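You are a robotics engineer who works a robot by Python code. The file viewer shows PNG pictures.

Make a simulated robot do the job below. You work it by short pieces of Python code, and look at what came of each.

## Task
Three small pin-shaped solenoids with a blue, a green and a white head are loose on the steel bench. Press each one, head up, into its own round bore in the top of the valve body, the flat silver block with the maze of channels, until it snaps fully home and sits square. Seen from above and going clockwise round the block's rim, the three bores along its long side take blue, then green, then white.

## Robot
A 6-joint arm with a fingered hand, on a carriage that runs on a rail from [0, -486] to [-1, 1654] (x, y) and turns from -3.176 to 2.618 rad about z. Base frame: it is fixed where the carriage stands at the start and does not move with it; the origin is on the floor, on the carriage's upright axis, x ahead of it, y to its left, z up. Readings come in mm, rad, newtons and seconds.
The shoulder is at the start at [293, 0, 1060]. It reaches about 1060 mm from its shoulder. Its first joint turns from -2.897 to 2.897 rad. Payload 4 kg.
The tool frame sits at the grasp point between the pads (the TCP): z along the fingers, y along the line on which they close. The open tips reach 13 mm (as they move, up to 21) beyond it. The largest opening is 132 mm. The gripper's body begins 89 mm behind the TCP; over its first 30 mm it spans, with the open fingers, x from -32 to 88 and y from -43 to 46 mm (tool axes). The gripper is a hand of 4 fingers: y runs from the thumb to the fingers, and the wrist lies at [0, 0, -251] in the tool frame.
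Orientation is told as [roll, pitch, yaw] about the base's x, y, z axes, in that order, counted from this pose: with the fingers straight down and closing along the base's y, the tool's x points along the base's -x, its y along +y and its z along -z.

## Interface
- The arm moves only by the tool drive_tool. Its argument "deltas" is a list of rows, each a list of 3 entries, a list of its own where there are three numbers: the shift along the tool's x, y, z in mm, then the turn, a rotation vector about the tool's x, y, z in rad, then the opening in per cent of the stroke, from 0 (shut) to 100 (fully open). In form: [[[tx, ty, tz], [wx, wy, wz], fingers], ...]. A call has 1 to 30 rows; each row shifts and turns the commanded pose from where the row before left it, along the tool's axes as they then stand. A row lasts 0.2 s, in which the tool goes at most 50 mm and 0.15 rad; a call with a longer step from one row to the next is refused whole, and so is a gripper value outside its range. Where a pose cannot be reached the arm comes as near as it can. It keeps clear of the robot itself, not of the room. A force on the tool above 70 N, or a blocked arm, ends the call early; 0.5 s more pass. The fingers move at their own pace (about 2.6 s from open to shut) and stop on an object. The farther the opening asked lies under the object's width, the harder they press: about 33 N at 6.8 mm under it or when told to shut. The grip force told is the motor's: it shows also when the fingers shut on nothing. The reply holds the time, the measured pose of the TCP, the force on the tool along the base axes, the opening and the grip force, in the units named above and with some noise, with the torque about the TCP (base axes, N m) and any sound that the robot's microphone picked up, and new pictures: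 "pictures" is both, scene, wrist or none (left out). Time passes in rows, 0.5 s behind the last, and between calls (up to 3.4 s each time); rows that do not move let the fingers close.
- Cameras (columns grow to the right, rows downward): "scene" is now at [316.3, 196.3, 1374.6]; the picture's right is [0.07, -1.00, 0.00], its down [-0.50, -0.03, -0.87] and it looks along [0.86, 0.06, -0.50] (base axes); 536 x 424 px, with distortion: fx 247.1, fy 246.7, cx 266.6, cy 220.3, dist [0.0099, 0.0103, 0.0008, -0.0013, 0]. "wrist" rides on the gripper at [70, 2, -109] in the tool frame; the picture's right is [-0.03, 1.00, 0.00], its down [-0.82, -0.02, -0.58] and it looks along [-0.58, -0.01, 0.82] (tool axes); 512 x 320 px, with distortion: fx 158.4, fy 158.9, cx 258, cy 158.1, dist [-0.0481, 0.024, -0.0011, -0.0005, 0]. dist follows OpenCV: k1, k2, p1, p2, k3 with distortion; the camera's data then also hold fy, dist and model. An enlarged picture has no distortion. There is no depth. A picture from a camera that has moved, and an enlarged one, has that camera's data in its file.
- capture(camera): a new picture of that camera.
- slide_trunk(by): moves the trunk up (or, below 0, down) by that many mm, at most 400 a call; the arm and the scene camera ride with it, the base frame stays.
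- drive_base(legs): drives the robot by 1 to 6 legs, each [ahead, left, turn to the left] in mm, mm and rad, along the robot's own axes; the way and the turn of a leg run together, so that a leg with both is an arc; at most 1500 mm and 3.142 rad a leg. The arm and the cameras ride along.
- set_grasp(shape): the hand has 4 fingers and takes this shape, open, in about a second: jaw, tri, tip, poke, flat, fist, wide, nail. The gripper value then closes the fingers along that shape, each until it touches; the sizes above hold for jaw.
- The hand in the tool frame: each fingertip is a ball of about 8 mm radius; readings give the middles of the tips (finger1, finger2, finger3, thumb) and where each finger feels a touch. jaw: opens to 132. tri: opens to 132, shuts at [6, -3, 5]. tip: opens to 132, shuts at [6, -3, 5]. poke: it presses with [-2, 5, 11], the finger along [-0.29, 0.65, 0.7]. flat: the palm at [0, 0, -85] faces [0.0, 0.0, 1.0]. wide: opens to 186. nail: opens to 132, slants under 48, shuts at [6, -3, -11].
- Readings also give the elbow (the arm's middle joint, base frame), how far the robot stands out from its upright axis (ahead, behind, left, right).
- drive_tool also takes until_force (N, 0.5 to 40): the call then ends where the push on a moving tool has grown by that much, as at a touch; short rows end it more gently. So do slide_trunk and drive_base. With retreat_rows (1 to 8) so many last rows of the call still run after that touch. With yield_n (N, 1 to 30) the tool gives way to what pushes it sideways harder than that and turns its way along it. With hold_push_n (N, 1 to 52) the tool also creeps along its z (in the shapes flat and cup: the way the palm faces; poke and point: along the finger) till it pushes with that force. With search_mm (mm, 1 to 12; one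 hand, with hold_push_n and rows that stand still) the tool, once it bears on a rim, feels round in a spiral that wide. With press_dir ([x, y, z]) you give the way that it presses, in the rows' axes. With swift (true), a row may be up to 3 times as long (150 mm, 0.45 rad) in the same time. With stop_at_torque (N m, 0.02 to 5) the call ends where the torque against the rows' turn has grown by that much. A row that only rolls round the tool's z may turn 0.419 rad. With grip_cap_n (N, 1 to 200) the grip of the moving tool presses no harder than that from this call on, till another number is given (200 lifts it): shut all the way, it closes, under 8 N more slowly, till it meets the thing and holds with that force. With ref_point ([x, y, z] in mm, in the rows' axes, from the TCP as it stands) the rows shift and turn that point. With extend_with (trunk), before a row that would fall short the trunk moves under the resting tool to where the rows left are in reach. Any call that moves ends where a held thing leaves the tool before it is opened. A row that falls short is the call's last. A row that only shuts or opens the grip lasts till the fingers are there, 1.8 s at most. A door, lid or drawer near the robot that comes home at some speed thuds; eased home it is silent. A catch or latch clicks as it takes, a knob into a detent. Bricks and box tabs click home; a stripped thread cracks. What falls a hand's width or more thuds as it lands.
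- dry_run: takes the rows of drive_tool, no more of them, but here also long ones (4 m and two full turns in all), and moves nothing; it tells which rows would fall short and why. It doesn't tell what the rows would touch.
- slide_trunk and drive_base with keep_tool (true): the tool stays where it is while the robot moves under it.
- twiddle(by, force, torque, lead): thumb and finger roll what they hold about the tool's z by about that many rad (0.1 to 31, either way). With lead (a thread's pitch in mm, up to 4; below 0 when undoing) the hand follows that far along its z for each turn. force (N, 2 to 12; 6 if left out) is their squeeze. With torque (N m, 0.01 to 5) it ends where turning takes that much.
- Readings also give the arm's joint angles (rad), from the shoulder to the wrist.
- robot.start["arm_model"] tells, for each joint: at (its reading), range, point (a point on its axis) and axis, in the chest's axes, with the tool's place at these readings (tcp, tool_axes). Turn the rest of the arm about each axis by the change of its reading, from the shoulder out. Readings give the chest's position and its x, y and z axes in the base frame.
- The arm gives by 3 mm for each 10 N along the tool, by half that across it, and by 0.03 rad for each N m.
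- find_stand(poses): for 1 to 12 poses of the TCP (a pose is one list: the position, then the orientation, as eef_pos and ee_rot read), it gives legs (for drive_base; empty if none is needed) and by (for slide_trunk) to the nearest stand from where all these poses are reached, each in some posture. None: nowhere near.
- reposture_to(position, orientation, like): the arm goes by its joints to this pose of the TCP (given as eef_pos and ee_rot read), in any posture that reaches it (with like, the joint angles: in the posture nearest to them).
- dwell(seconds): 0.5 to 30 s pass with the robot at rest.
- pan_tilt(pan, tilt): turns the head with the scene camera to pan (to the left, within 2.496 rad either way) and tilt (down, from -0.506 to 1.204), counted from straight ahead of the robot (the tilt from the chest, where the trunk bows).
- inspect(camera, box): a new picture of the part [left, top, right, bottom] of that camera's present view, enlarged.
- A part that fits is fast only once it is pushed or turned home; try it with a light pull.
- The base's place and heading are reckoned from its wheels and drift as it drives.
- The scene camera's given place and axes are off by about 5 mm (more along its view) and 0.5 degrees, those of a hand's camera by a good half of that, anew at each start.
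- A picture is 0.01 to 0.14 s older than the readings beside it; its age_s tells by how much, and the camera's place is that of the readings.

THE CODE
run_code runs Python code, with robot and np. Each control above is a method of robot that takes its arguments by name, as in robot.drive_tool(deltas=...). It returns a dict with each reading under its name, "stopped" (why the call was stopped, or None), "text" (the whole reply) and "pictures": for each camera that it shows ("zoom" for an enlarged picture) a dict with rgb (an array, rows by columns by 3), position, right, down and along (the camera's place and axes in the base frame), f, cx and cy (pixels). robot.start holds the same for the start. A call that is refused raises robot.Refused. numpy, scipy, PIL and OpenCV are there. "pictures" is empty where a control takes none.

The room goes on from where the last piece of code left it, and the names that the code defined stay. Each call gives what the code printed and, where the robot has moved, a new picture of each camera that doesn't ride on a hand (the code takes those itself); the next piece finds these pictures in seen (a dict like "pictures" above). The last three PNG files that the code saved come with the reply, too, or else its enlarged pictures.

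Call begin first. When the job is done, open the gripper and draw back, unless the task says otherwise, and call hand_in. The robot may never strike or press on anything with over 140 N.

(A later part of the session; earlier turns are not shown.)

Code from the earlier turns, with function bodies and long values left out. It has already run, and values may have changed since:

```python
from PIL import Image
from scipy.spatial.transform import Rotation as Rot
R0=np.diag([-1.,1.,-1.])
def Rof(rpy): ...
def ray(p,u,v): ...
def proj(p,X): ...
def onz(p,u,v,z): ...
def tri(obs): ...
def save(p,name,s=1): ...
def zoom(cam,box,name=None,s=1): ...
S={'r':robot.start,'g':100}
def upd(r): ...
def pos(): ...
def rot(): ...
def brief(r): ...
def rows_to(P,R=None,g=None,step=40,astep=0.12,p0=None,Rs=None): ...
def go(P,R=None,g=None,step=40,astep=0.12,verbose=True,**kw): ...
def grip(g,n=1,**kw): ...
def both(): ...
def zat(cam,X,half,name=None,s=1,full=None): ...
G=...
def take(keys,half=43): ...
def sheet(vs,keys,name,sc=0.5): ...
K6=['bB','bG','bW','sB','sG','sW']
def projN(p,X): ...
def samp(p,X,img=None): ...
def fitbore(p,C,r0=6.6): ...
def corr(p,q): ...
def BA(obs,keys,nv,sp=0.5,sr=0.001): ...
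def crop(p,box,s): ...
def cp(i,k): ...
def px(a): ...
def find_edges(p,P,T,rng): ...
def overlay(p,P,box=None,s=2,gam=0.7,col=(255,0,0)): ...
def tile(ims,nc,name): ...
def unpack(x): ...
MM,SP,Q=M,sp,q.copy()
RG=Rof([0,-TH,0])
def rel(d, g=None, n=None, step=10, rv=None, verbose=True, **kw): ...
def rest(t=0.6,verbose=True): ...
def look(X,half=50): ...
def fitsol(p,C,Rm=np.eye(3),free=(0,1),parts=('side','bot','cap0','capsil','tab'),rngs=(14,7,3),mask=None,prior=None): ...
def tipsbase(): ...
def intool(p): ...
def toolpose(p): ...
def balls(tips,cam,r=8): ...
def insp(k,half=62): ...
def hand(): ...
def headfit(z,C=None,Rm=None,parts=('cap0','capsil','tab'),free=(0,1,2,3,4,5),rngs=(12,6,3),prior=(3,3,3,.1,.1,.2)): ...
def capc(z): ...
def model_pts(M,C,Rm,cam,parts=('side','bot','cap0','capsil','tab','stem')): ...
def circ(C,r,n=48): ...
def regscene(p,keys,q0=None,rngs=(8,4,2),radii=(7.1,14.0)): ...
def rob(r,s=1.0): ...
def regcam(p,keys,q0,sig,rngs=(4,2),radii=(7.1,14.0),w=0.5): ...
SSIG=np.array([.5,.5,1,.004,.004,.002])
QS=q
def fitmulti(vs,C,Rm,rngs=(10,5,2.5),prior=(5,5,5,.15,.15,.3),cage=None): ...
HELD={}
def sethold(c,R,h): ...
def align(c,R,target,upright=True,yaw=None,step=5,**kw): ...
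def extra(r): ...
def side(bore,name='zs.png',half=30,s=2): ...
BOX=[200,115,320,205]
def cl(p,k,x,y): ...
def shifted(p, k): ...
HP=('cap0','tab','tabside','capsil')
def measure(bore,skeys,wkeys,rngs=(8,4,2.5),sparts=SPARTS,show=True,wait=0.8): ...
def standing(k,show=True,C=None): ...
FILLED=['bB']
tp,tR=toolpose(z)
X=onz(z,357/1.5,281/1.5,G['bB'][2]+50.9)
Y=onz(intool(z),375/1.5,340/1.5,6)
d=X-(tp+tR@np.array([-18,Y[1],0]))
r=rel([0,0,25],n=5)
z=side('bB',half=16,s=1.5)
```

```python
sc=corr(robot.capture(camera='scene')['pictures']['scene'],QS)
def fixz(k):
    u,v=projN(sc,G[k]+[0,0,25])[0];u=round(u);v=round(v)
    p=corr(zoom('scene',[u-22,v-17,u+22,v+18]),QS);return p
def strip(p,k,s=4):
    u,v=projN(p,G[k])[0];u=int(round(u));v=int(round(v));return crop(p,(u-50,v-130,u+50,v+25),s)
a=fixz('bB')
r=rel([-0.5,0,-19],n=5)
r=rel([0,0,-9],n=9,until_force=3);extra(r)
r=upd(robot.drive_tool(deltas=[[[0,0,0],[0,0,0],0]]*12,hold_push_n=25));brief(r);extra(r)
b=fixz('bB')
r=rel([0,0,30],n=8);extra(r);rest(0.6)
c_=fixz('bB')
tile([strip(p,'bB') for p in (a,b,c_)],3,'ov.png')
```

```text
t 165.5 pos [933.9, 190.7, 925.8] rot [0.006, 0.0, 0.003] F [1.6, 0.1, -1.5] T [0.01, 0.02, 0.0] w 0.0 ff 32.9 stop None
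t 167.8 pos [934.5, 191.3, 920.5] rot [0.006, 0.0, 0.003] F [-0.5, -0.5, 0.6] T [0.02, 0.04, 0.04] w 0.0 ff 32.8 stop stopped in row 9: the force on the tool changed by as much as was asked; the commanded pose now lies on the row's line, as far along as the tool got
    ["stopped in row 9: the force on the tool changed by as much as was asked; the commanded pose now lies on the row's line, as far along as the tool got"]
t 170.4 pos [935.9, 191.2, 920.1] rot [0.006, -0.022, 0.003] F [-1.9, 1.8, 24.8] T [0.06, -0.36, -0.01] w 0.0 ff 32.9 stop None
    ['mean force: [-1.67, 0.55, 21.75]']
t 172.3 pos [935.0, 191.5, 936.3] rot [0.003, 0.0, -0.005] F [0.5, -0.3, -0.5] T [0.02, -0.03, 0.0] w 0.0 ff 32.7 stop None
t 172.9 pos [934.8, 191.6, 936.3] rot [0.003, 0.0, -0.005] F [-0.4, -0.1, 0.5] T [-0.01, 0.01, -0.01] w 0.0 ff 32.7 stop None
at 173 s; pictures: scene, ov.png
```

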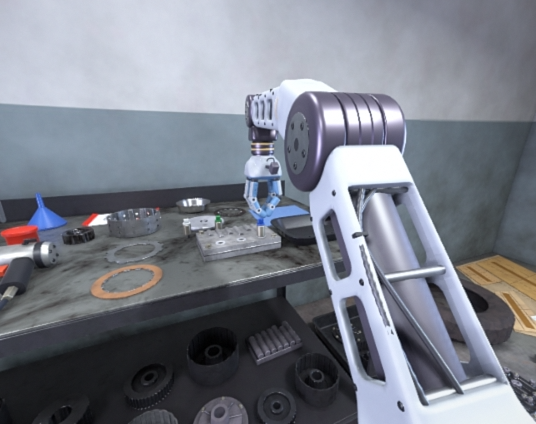

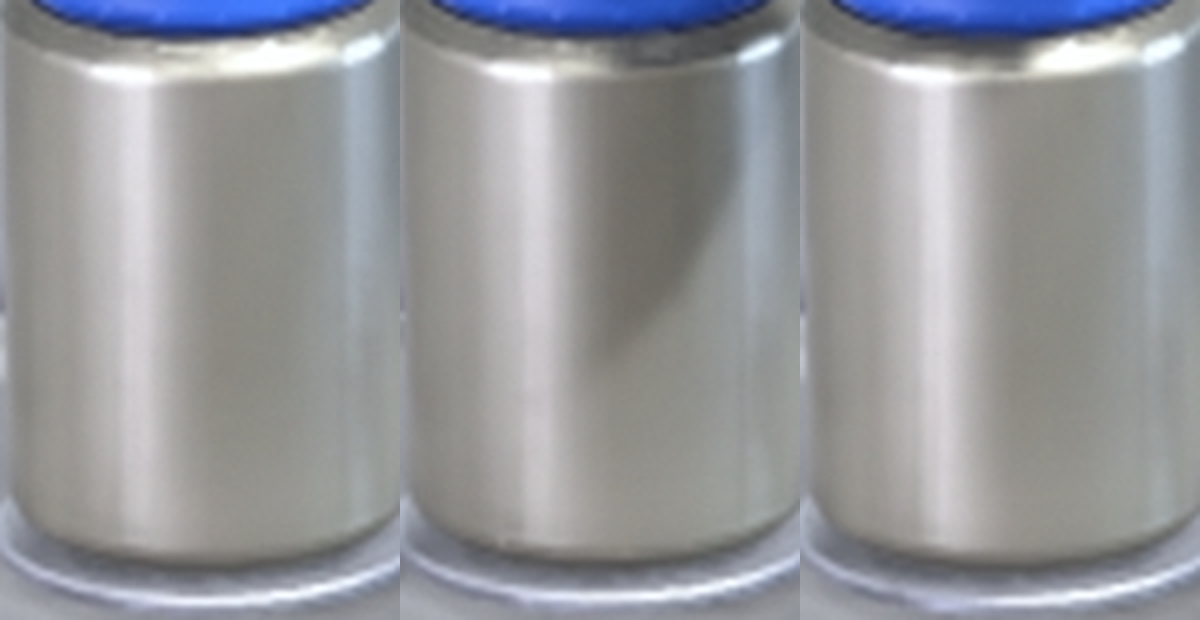

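```python
r=go([G['bB'][0],G['bB'][1]-1,935],R0,28,step=8);r=grip(28,2)
r=go([G['bB'][0],G['bB'][1]-1,882],R0,28,step=8,until_force=4);extra(r)
r=grip(0,5,grip_cap_n=15);brief(r);extra(r)
r=rel([0,0,5],n=5);r=rest(1);extra(r)
b=fixz('bB')
r=grip(28,3);extra(r)
r=rel([0,0,60],step=12);rest(0.6)
c_=fixz('bB')
tile([Image.fromarray(p['rgb']) for p in (a,b,c_)],3,'ov.png')
```

```text
t 174.0 pos [952.7, 193.0, 935.6] rot [0.005, -0.001, 0.003] F [0.1, -0.4, 0.4] T [0.01, 0.02, 0.02] w 35.7 ff 0.1 stop None
t 177.0 pos [952.2, 193.0, 882.0] rot [-0.007, 0.005, 0.003] F [-0.1, -0.6, 0.2] T [-0.02, 0.02, 0.0] w 35.7 ff 0.1 stop None
t 179.5 pos [952.4, 192.8, 882.1] rot [-0.007, 0.005, 0.003] F [1.4, -1.2, -0.1] T [0.0, 0.01, 0.0] w 0.0 ff 9.3 stop None
    ['mean force: [0.31, -0.23, -0.03]']
t 180.9 pos [952.4, 192.5, 885.9] rot [-0.007, 0.005, 0.003] F [2.2, -0.9, -0.6] T [0.02, -0.01, -0.01] w 0.0 ff 15.1 stop None
t 181.9 pos [952.3, 192.4, 885.9] rot [-0.007, 0.005, 0.003] F [1.4, 0.3, -2.2] T [-0.04, 0.02, 0.01] w 0.0 ff 14.3 stop None
    ['mean force: [1.65, -0.36, -2.22]']
    ['mean force: [0.65, 0.02, -0.58]']
t 184.6 pos [952.7, 192.1, 945.9] rot [-0.007, 0.005, 0.003] F [0.4, -0.2, 0.9] T [-0.02, 0.0, 0.02] w 38.6 ff 0.1 stop None
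t 185.2 pos [952.7, 192.3, 945.9] rot [-0.007, 0.005, 0.003] F [-0.3, -0.6, -0.3] T [0.02, 0.01, 0.03] w 38.6 ff 0.1 stop None
at 185 s; pictures: scene, ov.png
```

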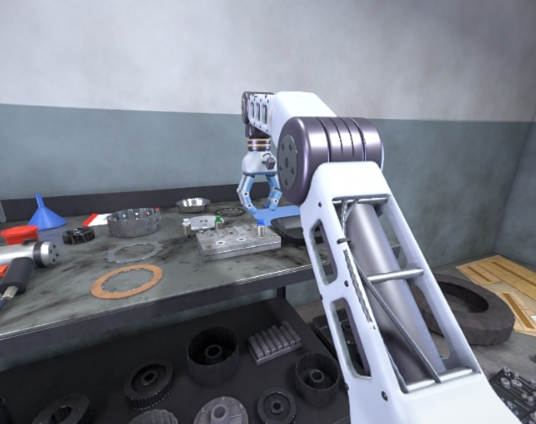

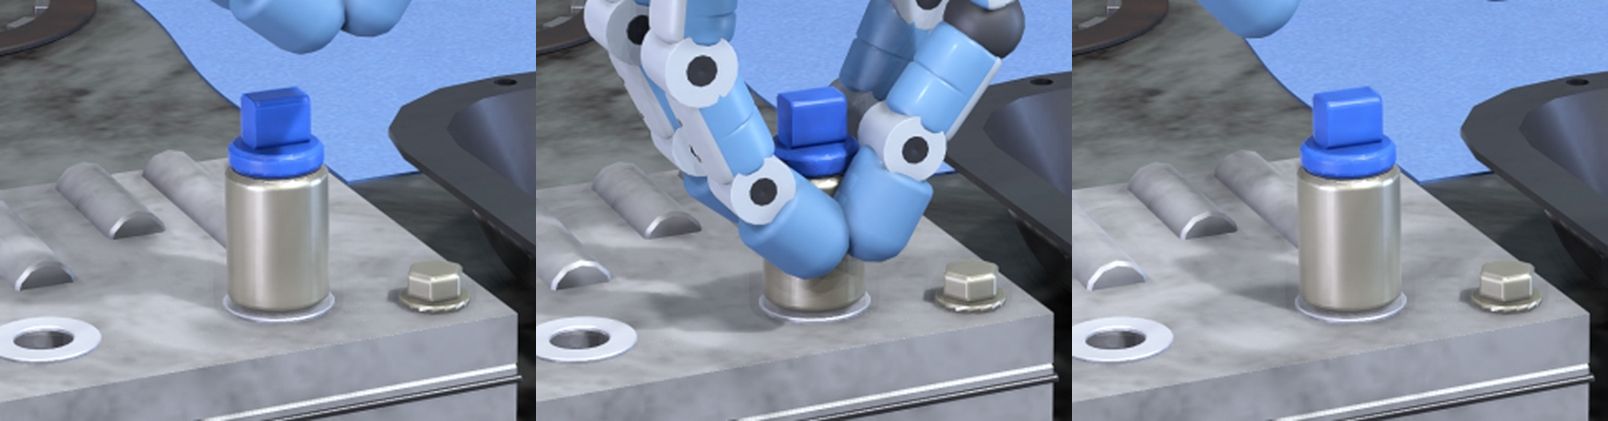

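```python
r=upd(robot.slide_trunk(by=280,keep_tool=True));brief(r);print(r['chest position'])
def approach(k):
    PG=SP[k]+[0,0,24]-5*RG[:,2]
    go([1080,SP[k][1],950],RG,32,step=30)
    go(PG+[0,0,50],RG,32,step=15);rest(1.0)
    w,z=look(SP[k]+[0,0,25],55)
    c,R,e,P=fitsol(z,SP[k]);tp,tR=toolpose(z)
    d=c+[0,0,24]-5*tR[:,2]-tp;print(c,e,SP[k],'shift',d)
    overlay(z,P,[0,0,512,320],1.5).save('ov0.png')
    return d,e
d,e=approach('sG')
if e<0.8 and np.hypot(d[0],d[1])<5:
    r=rel(d,step=7,until_force=4);extra(r);rest(0.8)
    d=insp('sG')
```

```text
t 190.0 pos [953.0, 192.3, 946.0] rot [-0.007, 0.005, 0.003] F [-0.2, 0.0, 0.3] T [-0.01, 0.01, -0.01] w 38.6 ff 0.1 stop None
[292.4, 278.1, 1063.8]
t 191.7 pos [1079.4, 287.2, 952.6] rot [-0.003, -0.201, -0.006] F [-0.5, 0.8, 0.3] T [0.0, 0.05, 0.05] w 43.1 ff 0.1 stop None
t 192.8 pos [1109.7, 283.3, 910.0] rot [-0.003, -0.201, 0.004] F [0.0, -1.1, 0.0] T [-0.01, 0.02, 0.0] w 43.1 ff 0.0 stop None
t 193.8 pos [1109.6, 283.3, 910.1] rot [-0.003, -0.202, 0.004] F [0.1, 0.4, 0.5] T [0.02, -0.01, -0.02] w 43.1 ff 0.0 stop None
[1110.27  286.26  832.25] 0.17276748521894736 [1109.95  284.63  832.25] shift [  0.54   1.99 -49.67]
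t 196.2 pos [1110.3, 283.5, 861.1] rot [-0.003, -0.202, 0.004] F [0.6, -0.3, -0.6] T [0.0, 0.05, 0.0] w 43.1 ff 0.0 stop None
t 197.0 pos [1110.2, 283.5, 861.1] rot [-0.003, -0.202, 0.004] F [0.0, -0.4, -0.2] T [-0.02, -0.02, -0.02] w 43.1 ff 0.2 stop None
sol [1109.79  285.57  832.25] 0.58 tcp [1110.67  284.5   860.45] shift [-1.9   1.06 -0.31]
at 197 s; pictures: scene, ov0.png, ov.png, w.png
```

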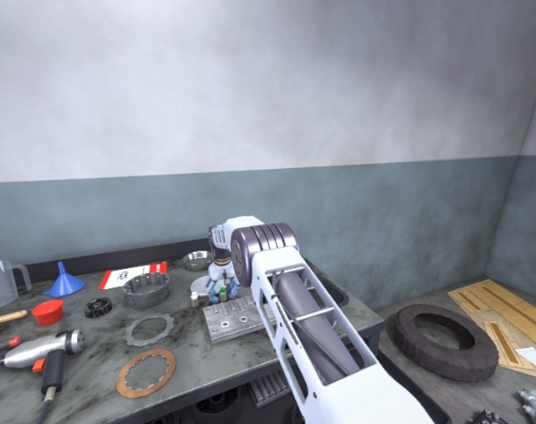

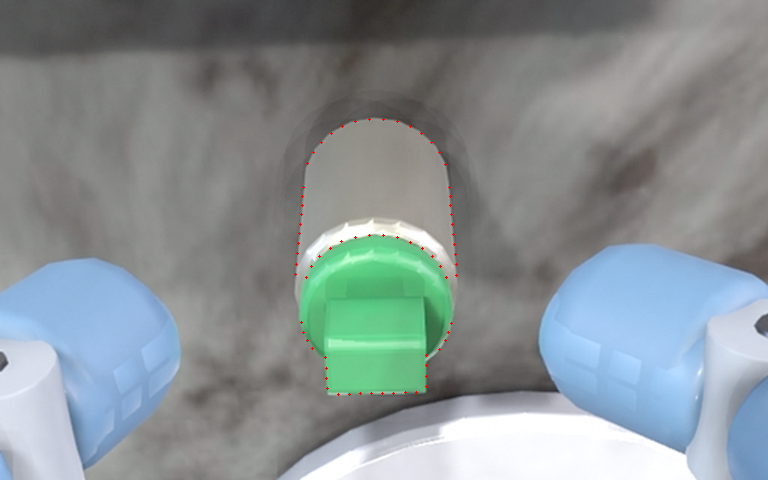

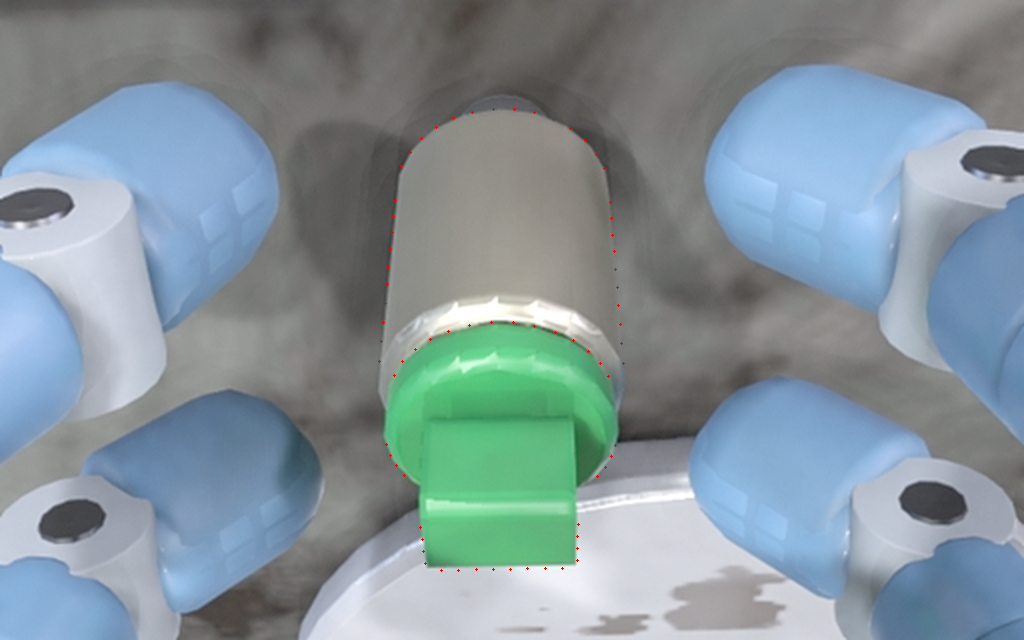

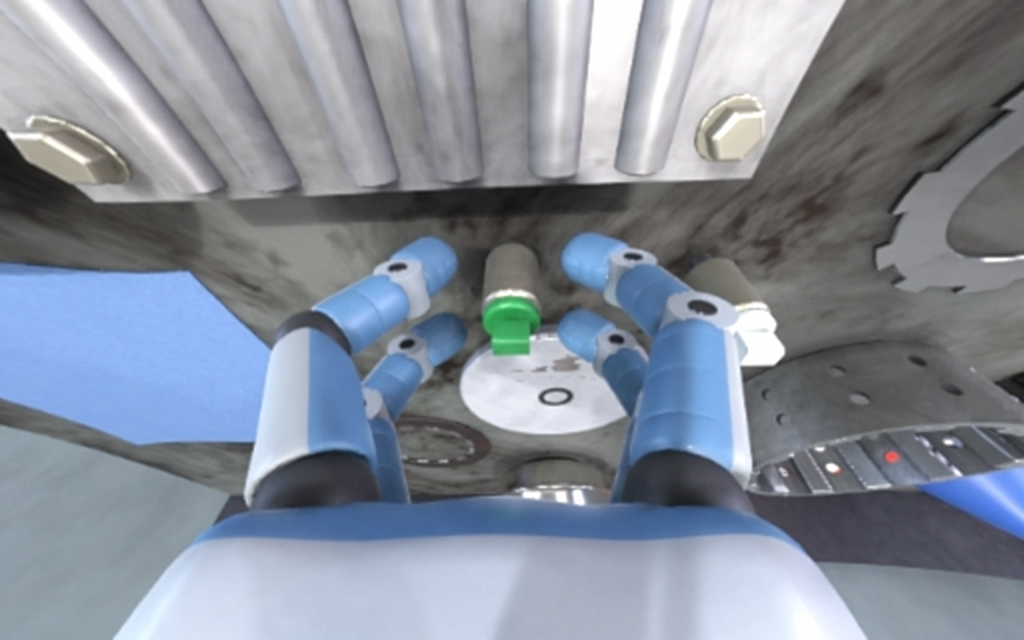

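```python
r=rel([-1.3,0,0],n=1);rest(0.5,False);d=insp('sG')
def take_hold():
    global BOX
    BOX=[200,105,310,185]
    r=grip(14,2,grip_cap_n=5);r=grip(0,4,grip_cap_n=5);extra(r)
    r=grip(0,4,grip_cap_n=15);brief(r);extra(r)
    h0=hand()
    r=rel([0,0,8],n=5);r=rest(1.5);extra(r)
    h1=hand();tile([Image.fromarray(h['rgb']) for h in(h0,h1)],2,'ov0.png')
take_hold()
```

```text
t 197.3 pos [1108.9, 282.9, 861.5] rot [-0.003, -0.202, 0.004] F [-0.2, -0.9, 0.2] T [0.0, 0.03, 0.02] w 43.1 ff 0.0 stop None
sol [1110.5   284.45  832.25] 0.24 tcp [1109.6   283.86  861.4 ] shift [-0.12  0.59 -1.26]
    ['mean force: [-0.17, 0.13, 0.11]']
t 202.3 pos [1109.1, 282.9, 861.4] rot [-0.003, -0.202, 0.004] F [-0.4, -0.6, -0.4] T [-0.02, 0.01, 0.0] w 0.0 ff 12.1 stop None
    ['mean force: [-0.45, -0.15, 0.31]']
t 203.7 pos [1110.1, 284.1, 869.6] rot [-0.003, -0.202, 0.004] F [0.5, 0.0, -1.0] T [0.02, 0.03, -0.04] w 0.0 ff 15.1 stop None
t 205.2 pos [1110.1, 284.2, 869.4] rot [-0.003, -0.202, 0.004] F [-0.5, 0.4, -1.2] T [0.0, 0.0, 0.03] w 0.0 ff 15.1 stop None
    ['mean force: [0.05, 0.2, -1.04]']
at 205 s; pictures: scene, ov.png, w.png, ov0.png
```

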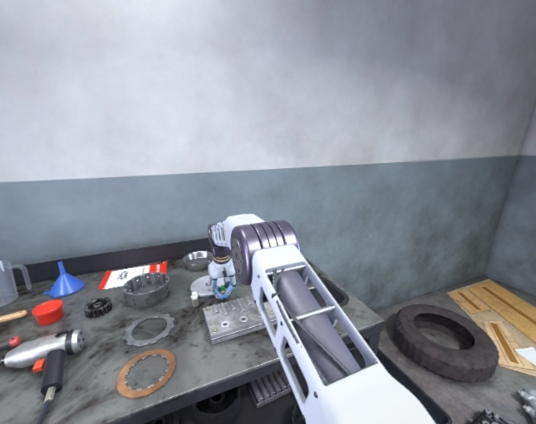

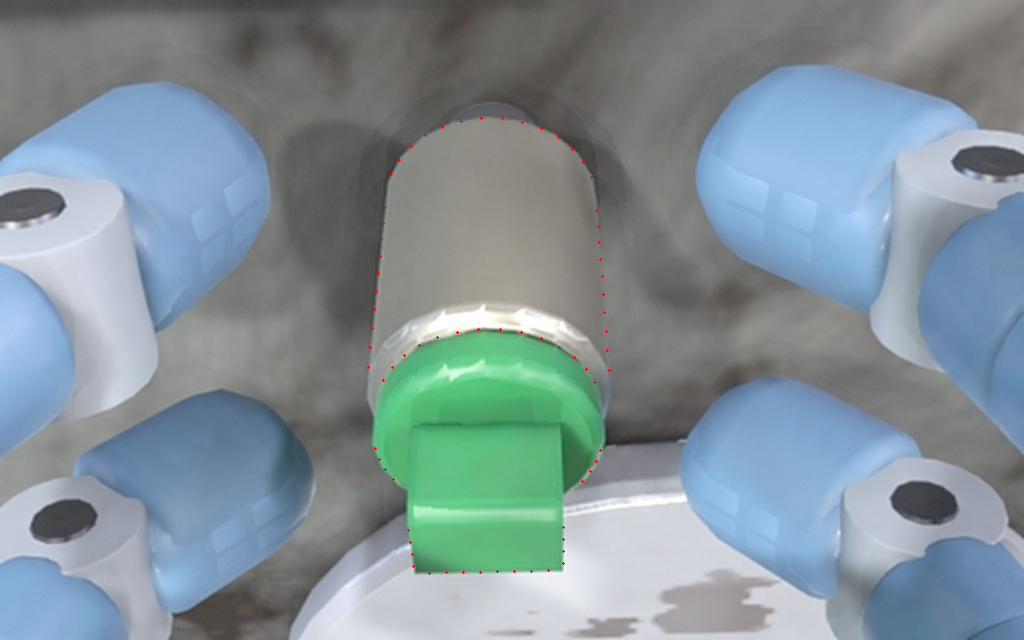

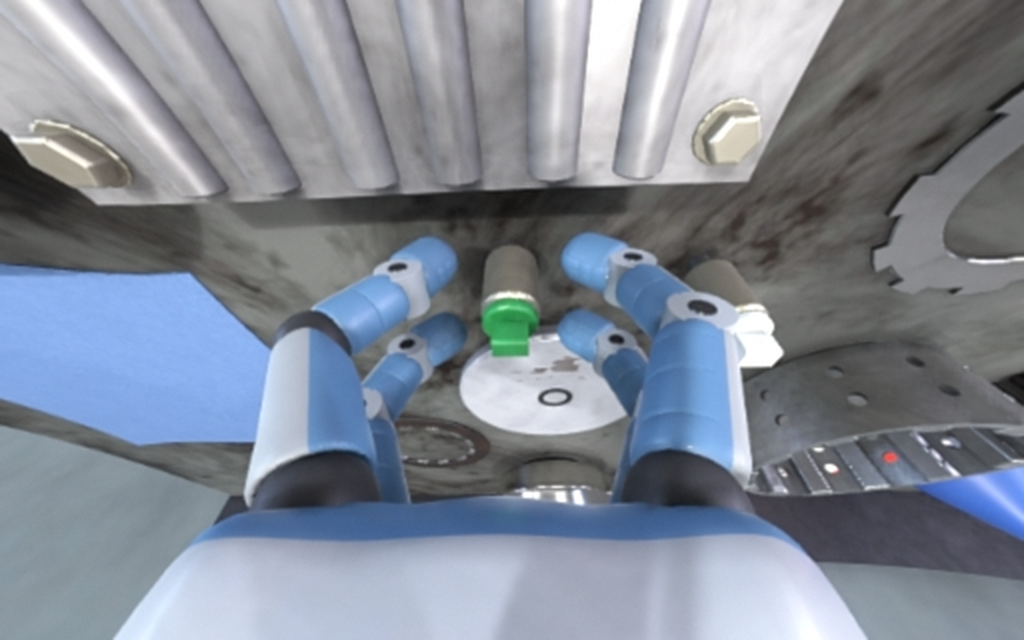

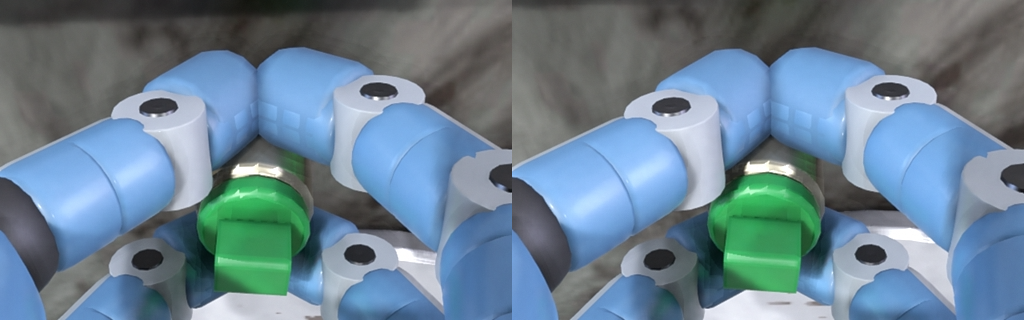

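```python
def carry(bore):
    rel([0,0,60],step=8,verbose=False)
    go([951,G[bore][1],926],RG,step=12)
    r=upd(robot.slide_trunk(by=-280,keep_tool=True));brief(r);print(r['chest position'])
    HELD['c']=np.array([1.0,1.5,29.5]);HELD['R']=R0.T@Rof([0,0.1,0])@R0.T
carry('bG')
HELD['R']=RG.T@Rot.from_rotvec([0.03,-0.09,-0.06]).as_matrix()
c,R,tip=measure('bG',['bG','bW'],['bG','bW'],rngs=(12,6,3))
c,R,tip=measure('bG',['bG','bW'],['bG','bW'],rngs=(5,3,2),wait=0)
```

```text
t 210.5 pos [950.6, 254.1, 924.2] rot [0.006, -0.205, 0.001] F [1.0, -0.9, -1.8] T [-0.01, 0.0, 0.03] w 0.0 ff 14.5 stop None
t 215.1 pos [951.0, 253.2, 925.8] rot [0.004, -0.203, 0.001] F [-0.1, 0.4, -1.7] T [0.02, -0.03, -0.01] w 0.0 ff 14.8 stop None
[306.3, 278.7, 780.7]
tip-bore [ 4.66  2.55 30.08] axis [-105.39  -41.49] yaw -0.061 off [ 0.06 -0.15  0.29] e 0.42 0.48 inhand [ 1.35  0.74 30.01] [-0.1  -0.03 -0.99] tcp [950.26 255.24 926.44] raw [950.38 255.1  925.46]
tip-bore [ 4.63  2.52 30.08] axis [-104.88  -40.5 ] yaw -0.068 off [ 0.04 -0.13  0.25] e 0.42 0.43 inhand [ 1.49  0.72 29.87] [-0.1  -0.03 -0.99] tcp [950.4  255.25 926.3 ] raw [950.38 255.1  925.46]
at 216 s; pictures: scene, ov.png
```

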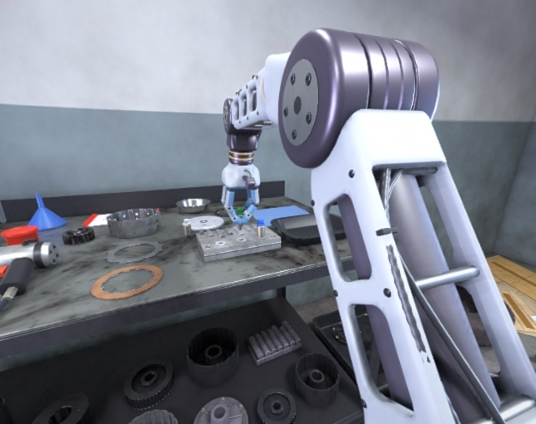

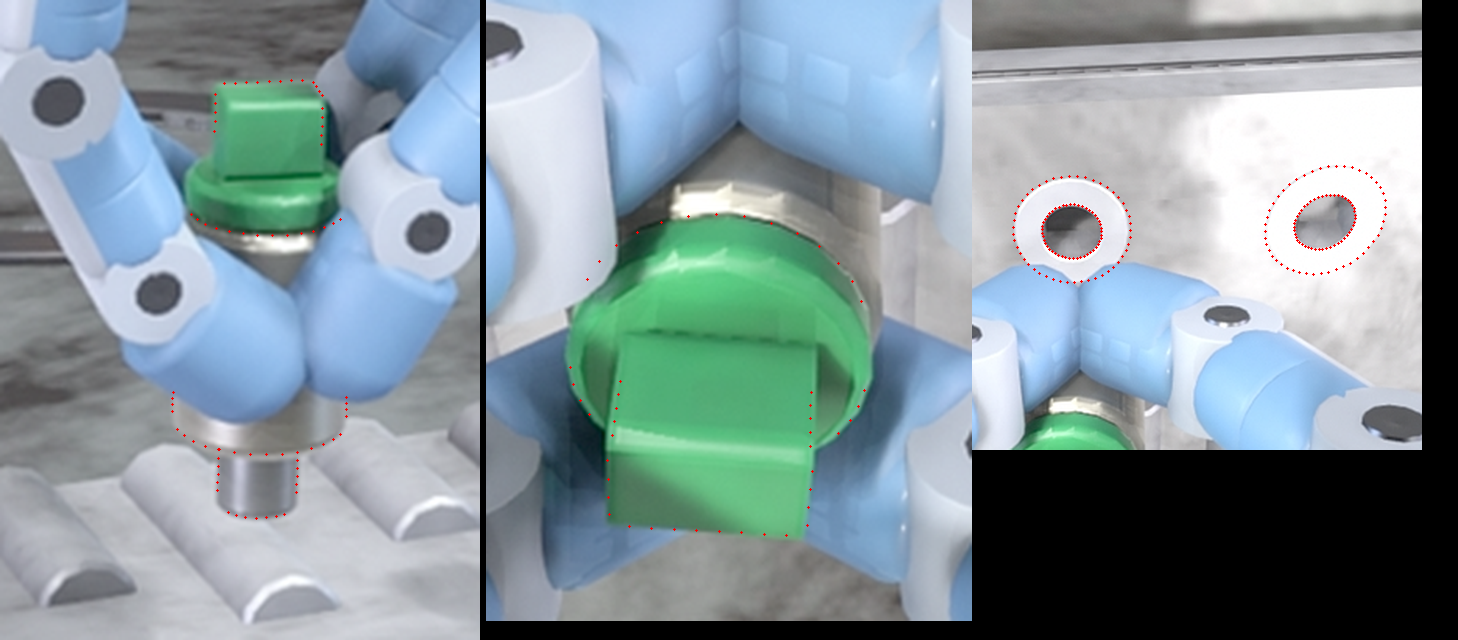

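```python
AIM=np.array([1.0,-0.3,0])
r=align(c,R,G['bG']+AIM+[0,0,20],yaw=0.05)
c,R,tip=measure('bG',['bG','bW'],['bW'])
r=align(c,R,G['bG']+AIM+[0,0,4])
c,R,tip=measure('bG',['bG','bW'],['bW'])
z=side('bG',half=24,s=1.5)
```

```text
t 217.0 pos [952.2, 253.2, 916.0] rot [-0.035, -0.102, 0.059] F [-0.1, 0.1, -0.8] T [0.03, 0.0, 0.02] w 0.0 ff 14.6 stop None
tip-bore [ 2.8  -0.08 19.23] axis [-12.58  -4.76] yaw -0.009 off [ 0.04 -0.31  0.34] e 0.42 0.46 inhand [-0.19  0.75 31.65] [-0.09 -0.04 -1.  ] tcp [950.93 253.94 917.55] raw [952.18 254.02 917.27]
t 218.9 pos [951.3, 252.4, 899.6] rot [-0.036, -0.089, 0.059] F [0.2, -0.2, -0.9] T [-0.02, -0.03, 0.02] w 0.0 ff 15.5 stop None
tip-bore [-0.22 -0.2   4.18] axis [21.18 -5.77] yaw -0.01 off [ 0.03 -0.24  0.23] e 0.37 0.47 inhand [ 1.83  0.96 30.17] [-0.11 -0.04 -0.99] tcp [950.9  253.84 901.14] raw [950.94 253.56 899.92]
at 220 s; pictures: scene, ov.png, zs.png
```

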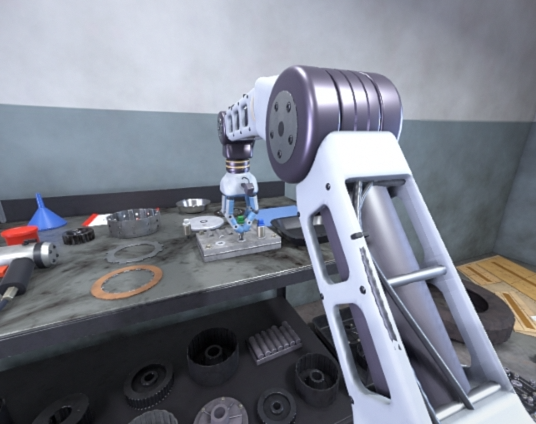

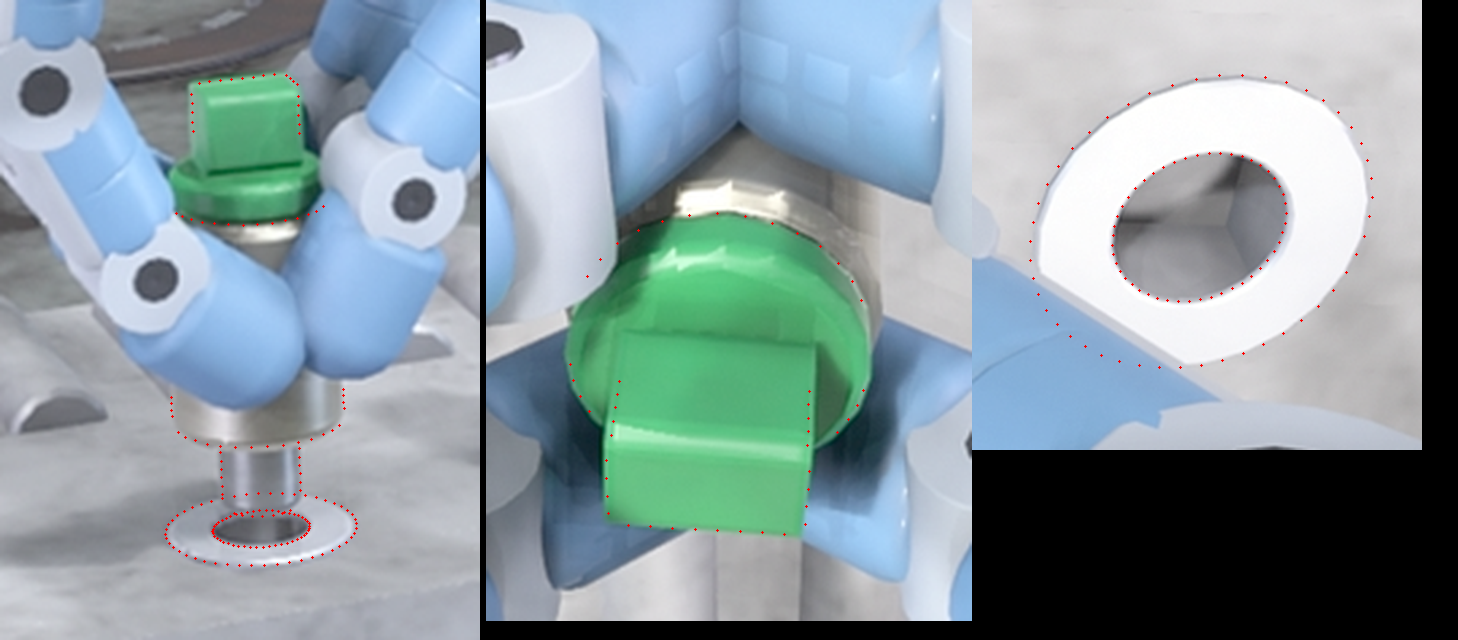

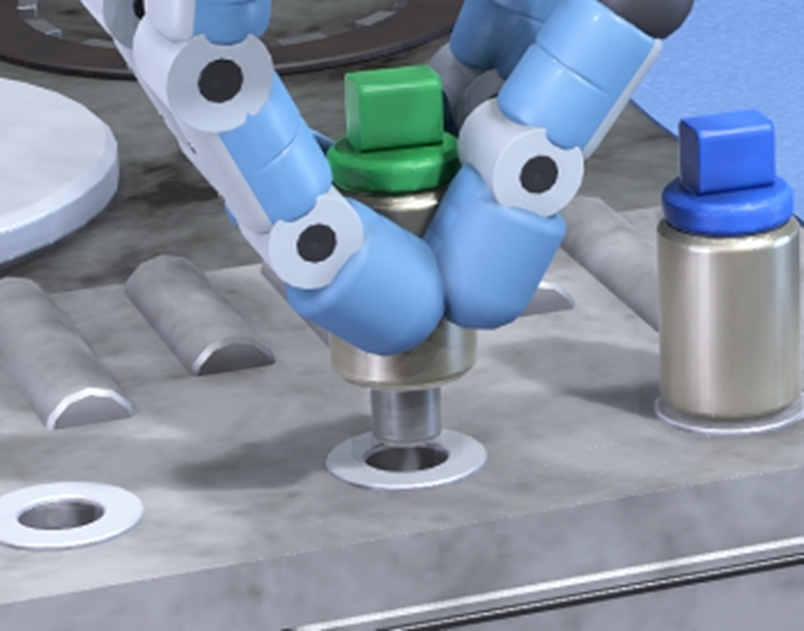

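```python
r=rel([1.3,-0.1,-2.5],n=2)
c,R,tip=measure('bG',['bG','bW'],['bW'],show=False)
r=rel([0,0,-6],n=10,until_force=1.8);extra(r);r=rest(0.8);extra(r)
c,R,tip=measure('bG',['bW'],['bW'],sparts=HP+('bot','lowside'),wait=0)
z=side('bG',half=24,s=1.5)
```

```text
t 220.4 pos [952.6, 253.1, 897.5] rot [-0.036, -0.089, 0.059] F [-0.3, -0.5, -1.5] T [-0.02, -0.03, -0.02] w 0.0 ff 14.9 stop None
tip-bore [ 0.9  -0.54  2.28] axis [16.43 -6.95] yaw -0.017 off [ 0.04 -0.27  0.26] e 0.35 0.39 inhand [ 1.66  1.04 30.34] [-0.11 -0.04 -0.99] tcp [951.67 253.39 899.42] raw [952.01 252.63 898.21]
t 223.6 pos [950.1, 252.2, 892.3] rot [-0.036, -0.089, 0.059] F [0.6, 0.6, -1.3] T [0.01, -0.03, -0.01] w 0.0 ff 15.4 stop None
t 224.4 pos [950.2, 252.2, 892.0] rot [-0.036, -0.089, 0.059] F [0.2, 0.5, -0.7] T [0.01, -0.02, 0.03] w 0.0 ff 15.3 stop None
    ['mean force: [0.05, 0.08, -1.3]']
tip-bore [ 1.85 -1.28 -4.35] axis [-22.82  -2.93] yaw -0.019 off [-0.04 -0.39  0.22] e 0.4 0.48 inhand [-0.31  0.74 31.05] [-0.07 -0.04 -1.  ] tcp [950.09 252.79 893.27] raw [950.58 251.91 892.35]
at 224 s; pictures: scene, ov.png, zs.png
```

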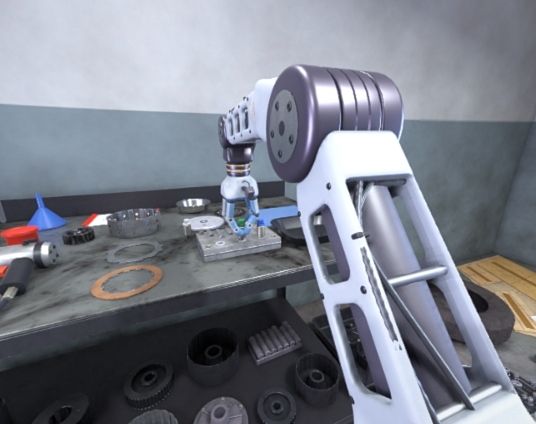

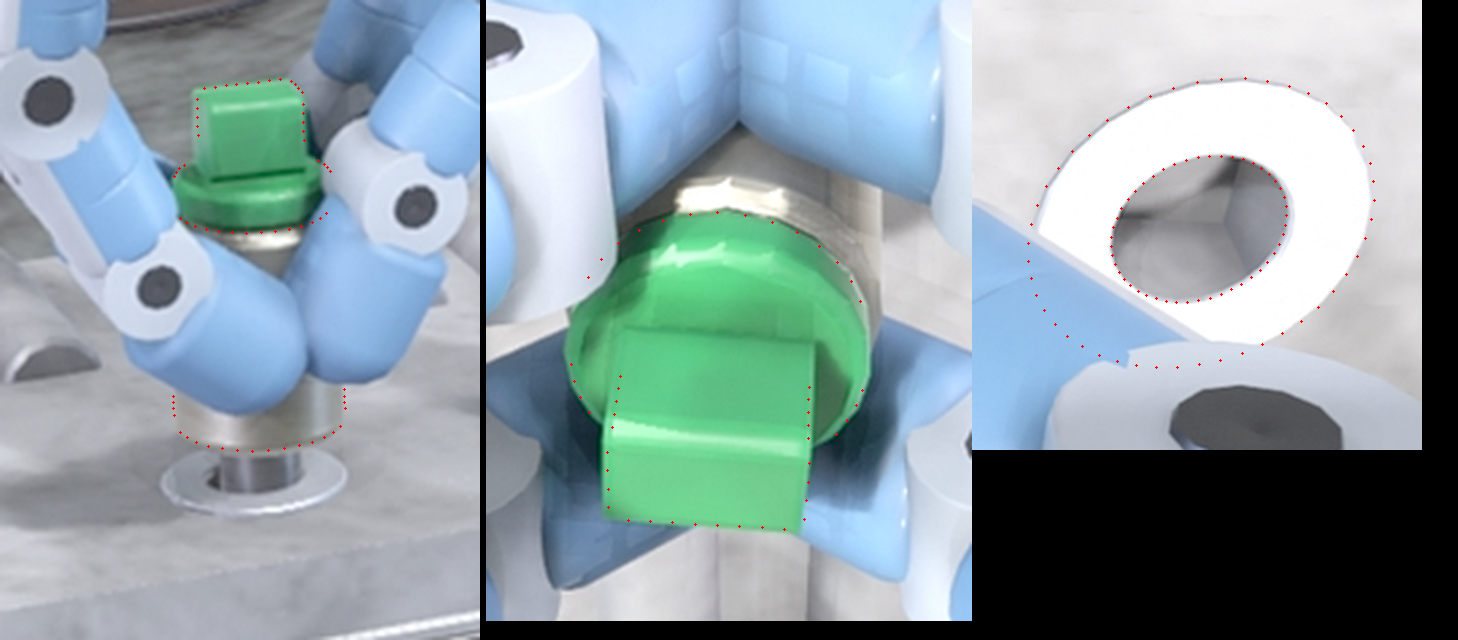

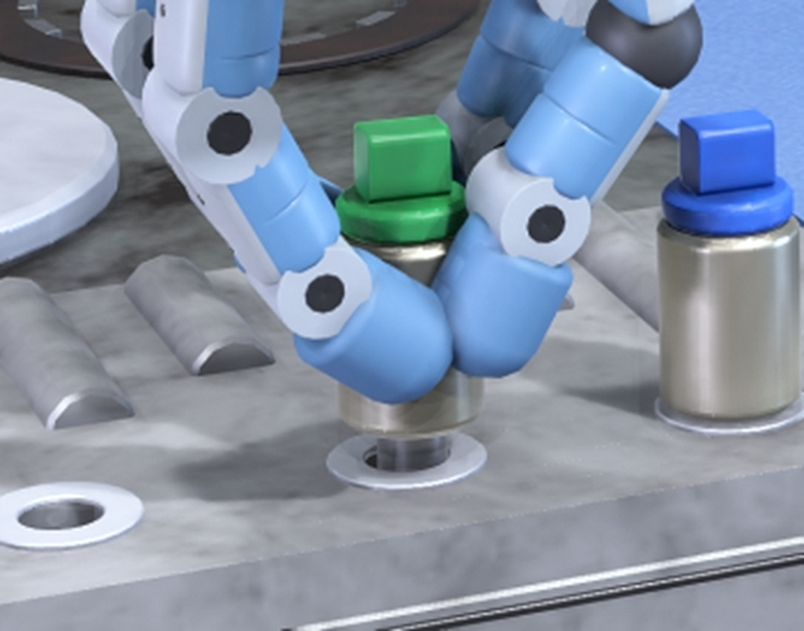

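```python
r=rel([0.5,0.9,-10.5],n=16,until_force=2);extra(r);r=rest(0.8);extra(r)
z=side('bG',name='zs0.png',half=24,s=1.2)
r=grip(17,3);brief(r);extra(r)
r=rel([0,0,55],step=6,until_force=4);extra(r)
FILLED=['bB','bG']
rest(0.5,False)
z=side('bG',half=24,s=1.5)
```

```text
t 228.2 pos [951.0, 253.5, 882.4] rot [-0.036, -0.089, 0.059] F [-0.3, 0.1, 0.2] T [0.0, 0.02, 0.0] w 0.0 ff 15.5 stop stopped in row 16: the force on the tool changed by as much as was asked; the commanded pose now lies on the row's line, as far along as the tool got
    ["stopped in row 16: the force on the tool changed by as much as was asked; the commanded pose now lies on the row's line, as far along as the tool got"]
t 228.9 pos [951.0, 253.5, 882.4] rot [-0.036, -0.089, 0.059] F [-0.3, -0.6, 0.0] T [0.0, 0.01, 0.02] w 0.0 ff 15.1 stop None
    ['mean force: [-0.02, 0.0, 0.49]']
t 230.3 pos [951.0, 253.5, 882.2] rot [-0.036, -0.089, 0.059] F [-0.6, 0.7, -0.2] T [0.02, -0.02, -0.05] w 21.5 ff 0.1 stop None
    ['mean force: [0.13, 0.19, 0.09]']
t 233.0 pos [953.0, 252.2, 937.1] rot [-0.036, -0.091, 0.059] F [0.9, 0.0, -0.4] T [-0.01, 0.0, 0.01] w 21.5 ff 0.0 stop None
at 234 s; pictures: scene, zs0.png, zs.png
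```

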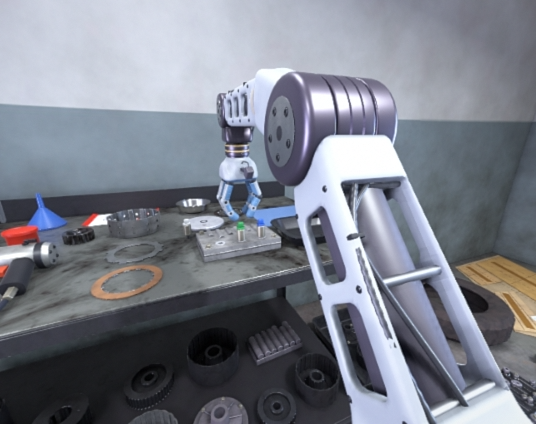

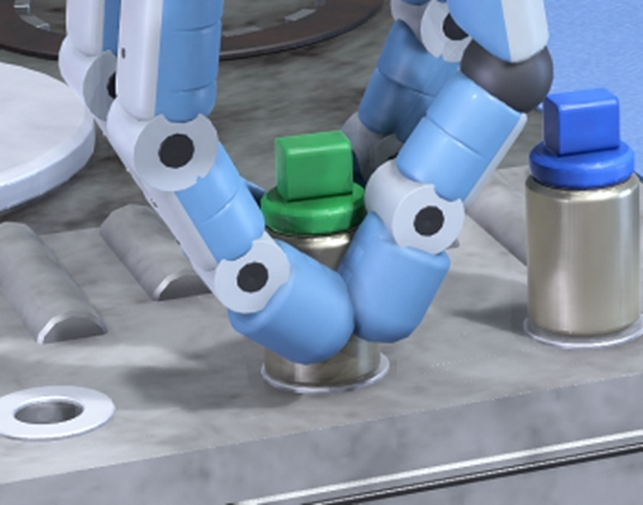

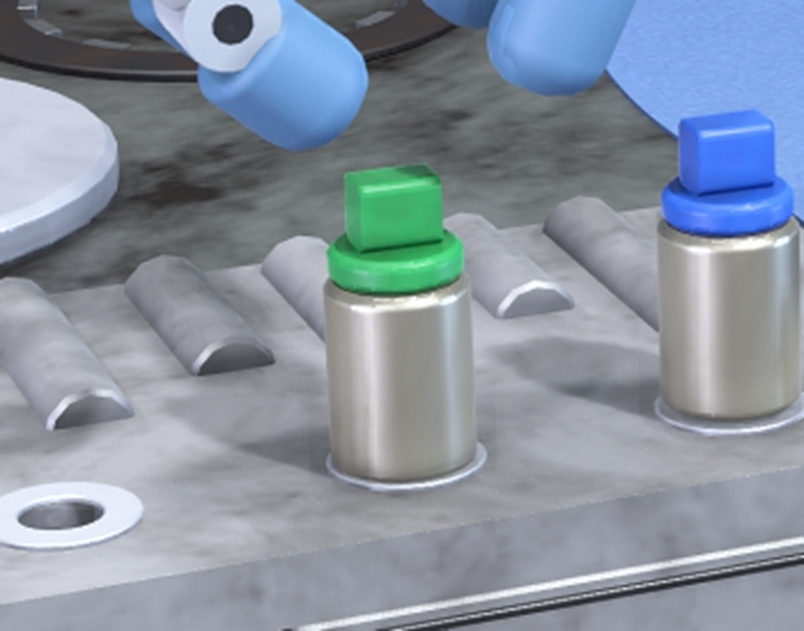

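```python
def prepress(k):
    go([G[k][0]-17.5,G[k][1]-2.0,936],R0,step=8,astep=0.04)
    grip(0,3,grip_cap_n=200)
    rel([0,0,-9],n=4);rest(0.6)
    w,z=look(G[k]+[0,0,45],60);tp,tR=toolpose(z)
    print('head in tool',tR.T@(G[k]+[0,0,51]-tp))
    P=np.array([G[k]+[sx*4,sy*7,51] for sx in(-1,1) for sy in(-1,1)])
    overlay(z,P,[0,0,512,320],1.5).save('w.png')
    return tR.T@(G[k]+[0,0,51]-tp)
def press(k):
    r=rel([0,0,-12],n=12,until_force=3);extra(r)
    r=upd(robot.drive_tool(deltas=[[[0,0,0],[0,0,0],0]]*10,hold_push_n=18));brief(r);extra(r)
    side(k,name='zs0.png',half=24,s=1.2)
    r=rel([0,0,32],n=8);extra(r);rest(0.6)
    side(k,half=24,s=1.5)
ht=prepress('bG')
if abs(ht[0]+18)<2.5 and abs(ht[1]-1.5)<2.5: press('bG')
```

```text
t 234.6 pos [933.1, 254.6, 937.4] rot [-0.002, -0.001, -0.004] F [-0.7, 0.0, 0.5] T [0.0, -0.01, 0.0] w 21.5 ff 0.0 stop None
t 237.4 pos [933.3, 253.1, 928.7] rot [-0.002, -0.001, -0.004] F [-1.0, -0.2, -0.7] T [0.01, 0.04, 0.03] w 0.0 ff 32.5 stop None
t 238.0 pos [933.4, 253.1, 929.0] rot [-0.002, -0.001, -0.004] F [0.3, 0.0, 0.2] T [0.0, -0.01, -0.01] w 0.0 ff 32.9 stop None
head in tool [-17.94   1.86  24.11]
t 241.1 pos [933.1, 253.2, 921.4] rot [-0.002, -0.003, -0.004] F [0.7, -0.6, 2.6] T [-0.04, -0.06, -0.03] w 0.0 ff 32.9 stop stopped in row 12: the force on the tool changed by as much as was asked; the commanded pose now lies on the row's line, as far along as the tool got
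    ['heard: snap', "stopped in row 12: the force on the tool changed by as much as was asked; the commanded pose now lies on the row's line, as far along as the tool got"]
t 243.2 pos [933.1, 254.6, 920.4] rot [-0.003, -0.018, -0.007] F [-0.7, -2.9, 19.7] T [-0.04, -0.25, -0.06] w 0.0 ff 32.8 stop None
    ['mean force: [-1.15, -2.63, 15.84]']
t 245.1 pos [933.3, 253.5, 941.5] rot [-0.004, 0.0, -0.007] F [0.0, 0.5, -0.4] T [0.0, 0.02, -0.01] w 0.0 ff 32.9 stop None
t 245.7 pos [933.3, 253.6, 941.3] rot [-0.004, 0.002, -0.007] F [-0.6, -0.2, -0.2] T [0.01, 0.03, 0.01] w 0.0 ff 33.5 stop None
at 246 s; pictures: scene, w.png, zs0.png, zs.png
```

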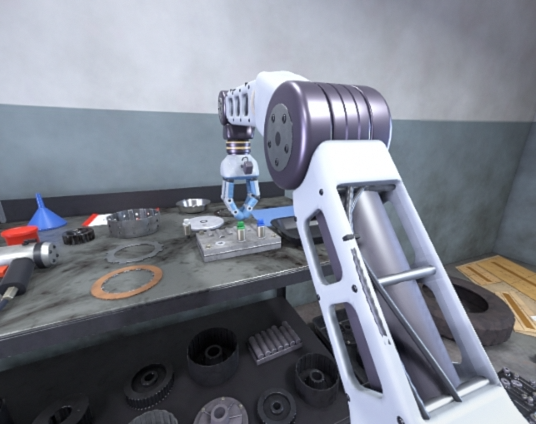

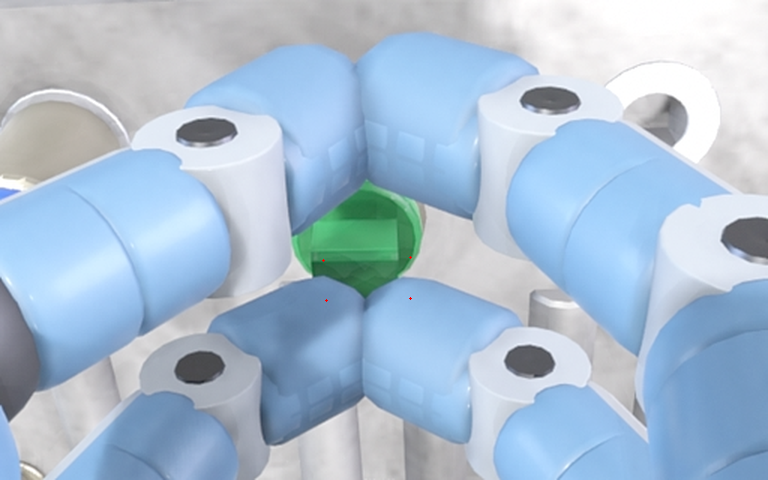

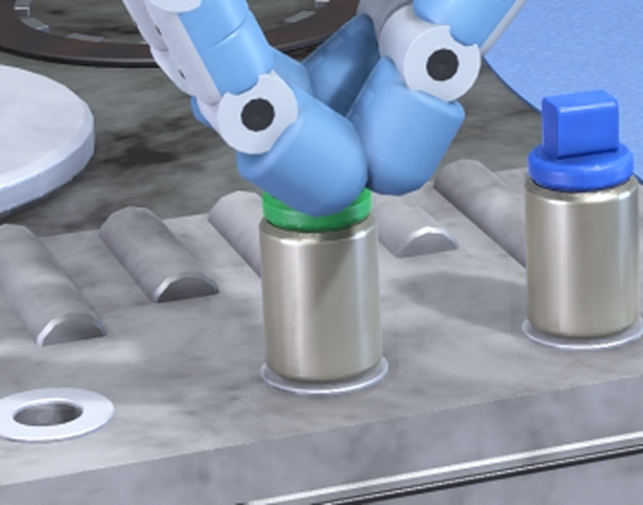

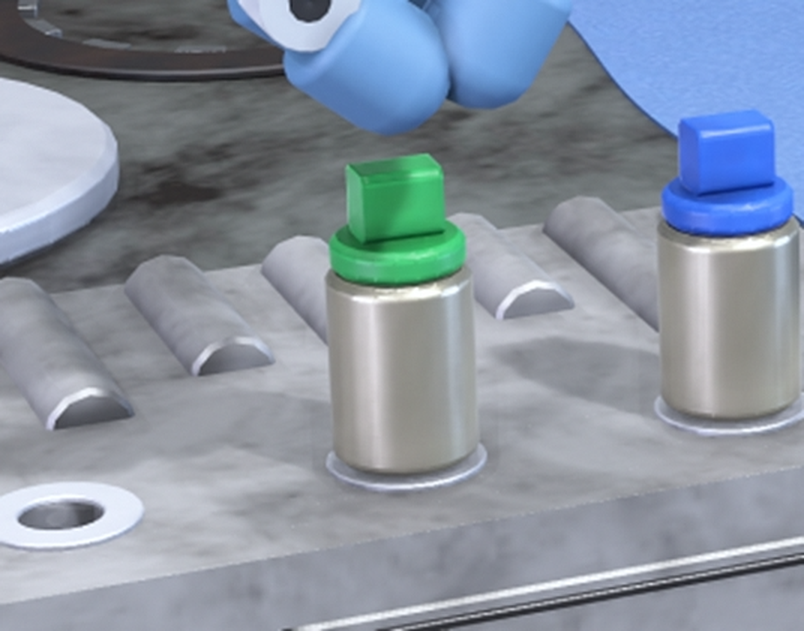

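```python
r=rel([0,0,15],g=32,n=3)
r=upd(robot.slide_trunk(by=280,keep_tool=True));brief(r);print(r['chest position'])
d,e=approach('sW')
if e<0.8 and np.hypot(d[0],d[1])<5:
    r=rel(d+[-0.5,-0.7,0],step=7,until_force=4);extra(r);rest(0.8)
    d=insp('sW')
```

```text
t 246.7 pos [934.1, 253.0, 958.0] rot [-0.004, 0.002, -0.007] F [-0.8, 0.3, 0.1] T [0.0, -0.01, 0.04] w 41.9 ff 0.0 stop None
t 251.4 pos [935.6, 253.7, 958.2] rot [-0.004, 0.002, -0.007] F [-0.6, 0.5, -0.2] T [-0.01, 0.0, 0.0] w 42.0 ff 0.0 stop None
[293.7, 279.0, 1059.7]
t 253.3 pos [1077.5, 386.2, 949.4] rot [0.001, -0.198, -0.001] F [0.2, 0.2, 0.2] T [0.0, 0.02, 0.0] w 42.0 ff 0.1 stop None
t 254.5 pos [1119.6, 385.2, 909.9] rot [0.002, -0.199, -0.001] F [0.0, 0.1, 0.5] T [-0.01, 0.02, -0.01] w 42.0 ff 0.0 stop None
t 255.5 pos [1119.6, 385.0, 909.8] rot [0.002, -0.199, -0.001] F [-0.1, 0.3, -0.1] T [0.0, 0.03, 0.01] w 42.0 ff 0.0 stop None
[1120.89  384.54  832.25] 0.4836572573007976 [1120.21  384.91  832.25] shift [  1.41  -0.31 -50.96]
t 257.9 pos [1119.9, 386.0, 861.4] rot [0.002, -0.199, -0.001] F [0.5, -0.3, 0.3] T [-0.02, -0.02, -0.03] w 42.0 ff 0.1 stop None
t 258.7 pos [1119.8, 386.0, 861.6] rot [0.002, -0.199, -0.001] F [0.2, 0.0, -0.5] T [0.01, 0.01, 0.02] w 42.0 ff 0.0 stop None
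sol [1119.95  384.58  832.25] 0.43 tcp [1120.44  385.1   860.74] shift [-1.48 -0.53 -0.6 ]
at 259 s; pictures: scene, ov0.png, ov.png, w.png
```

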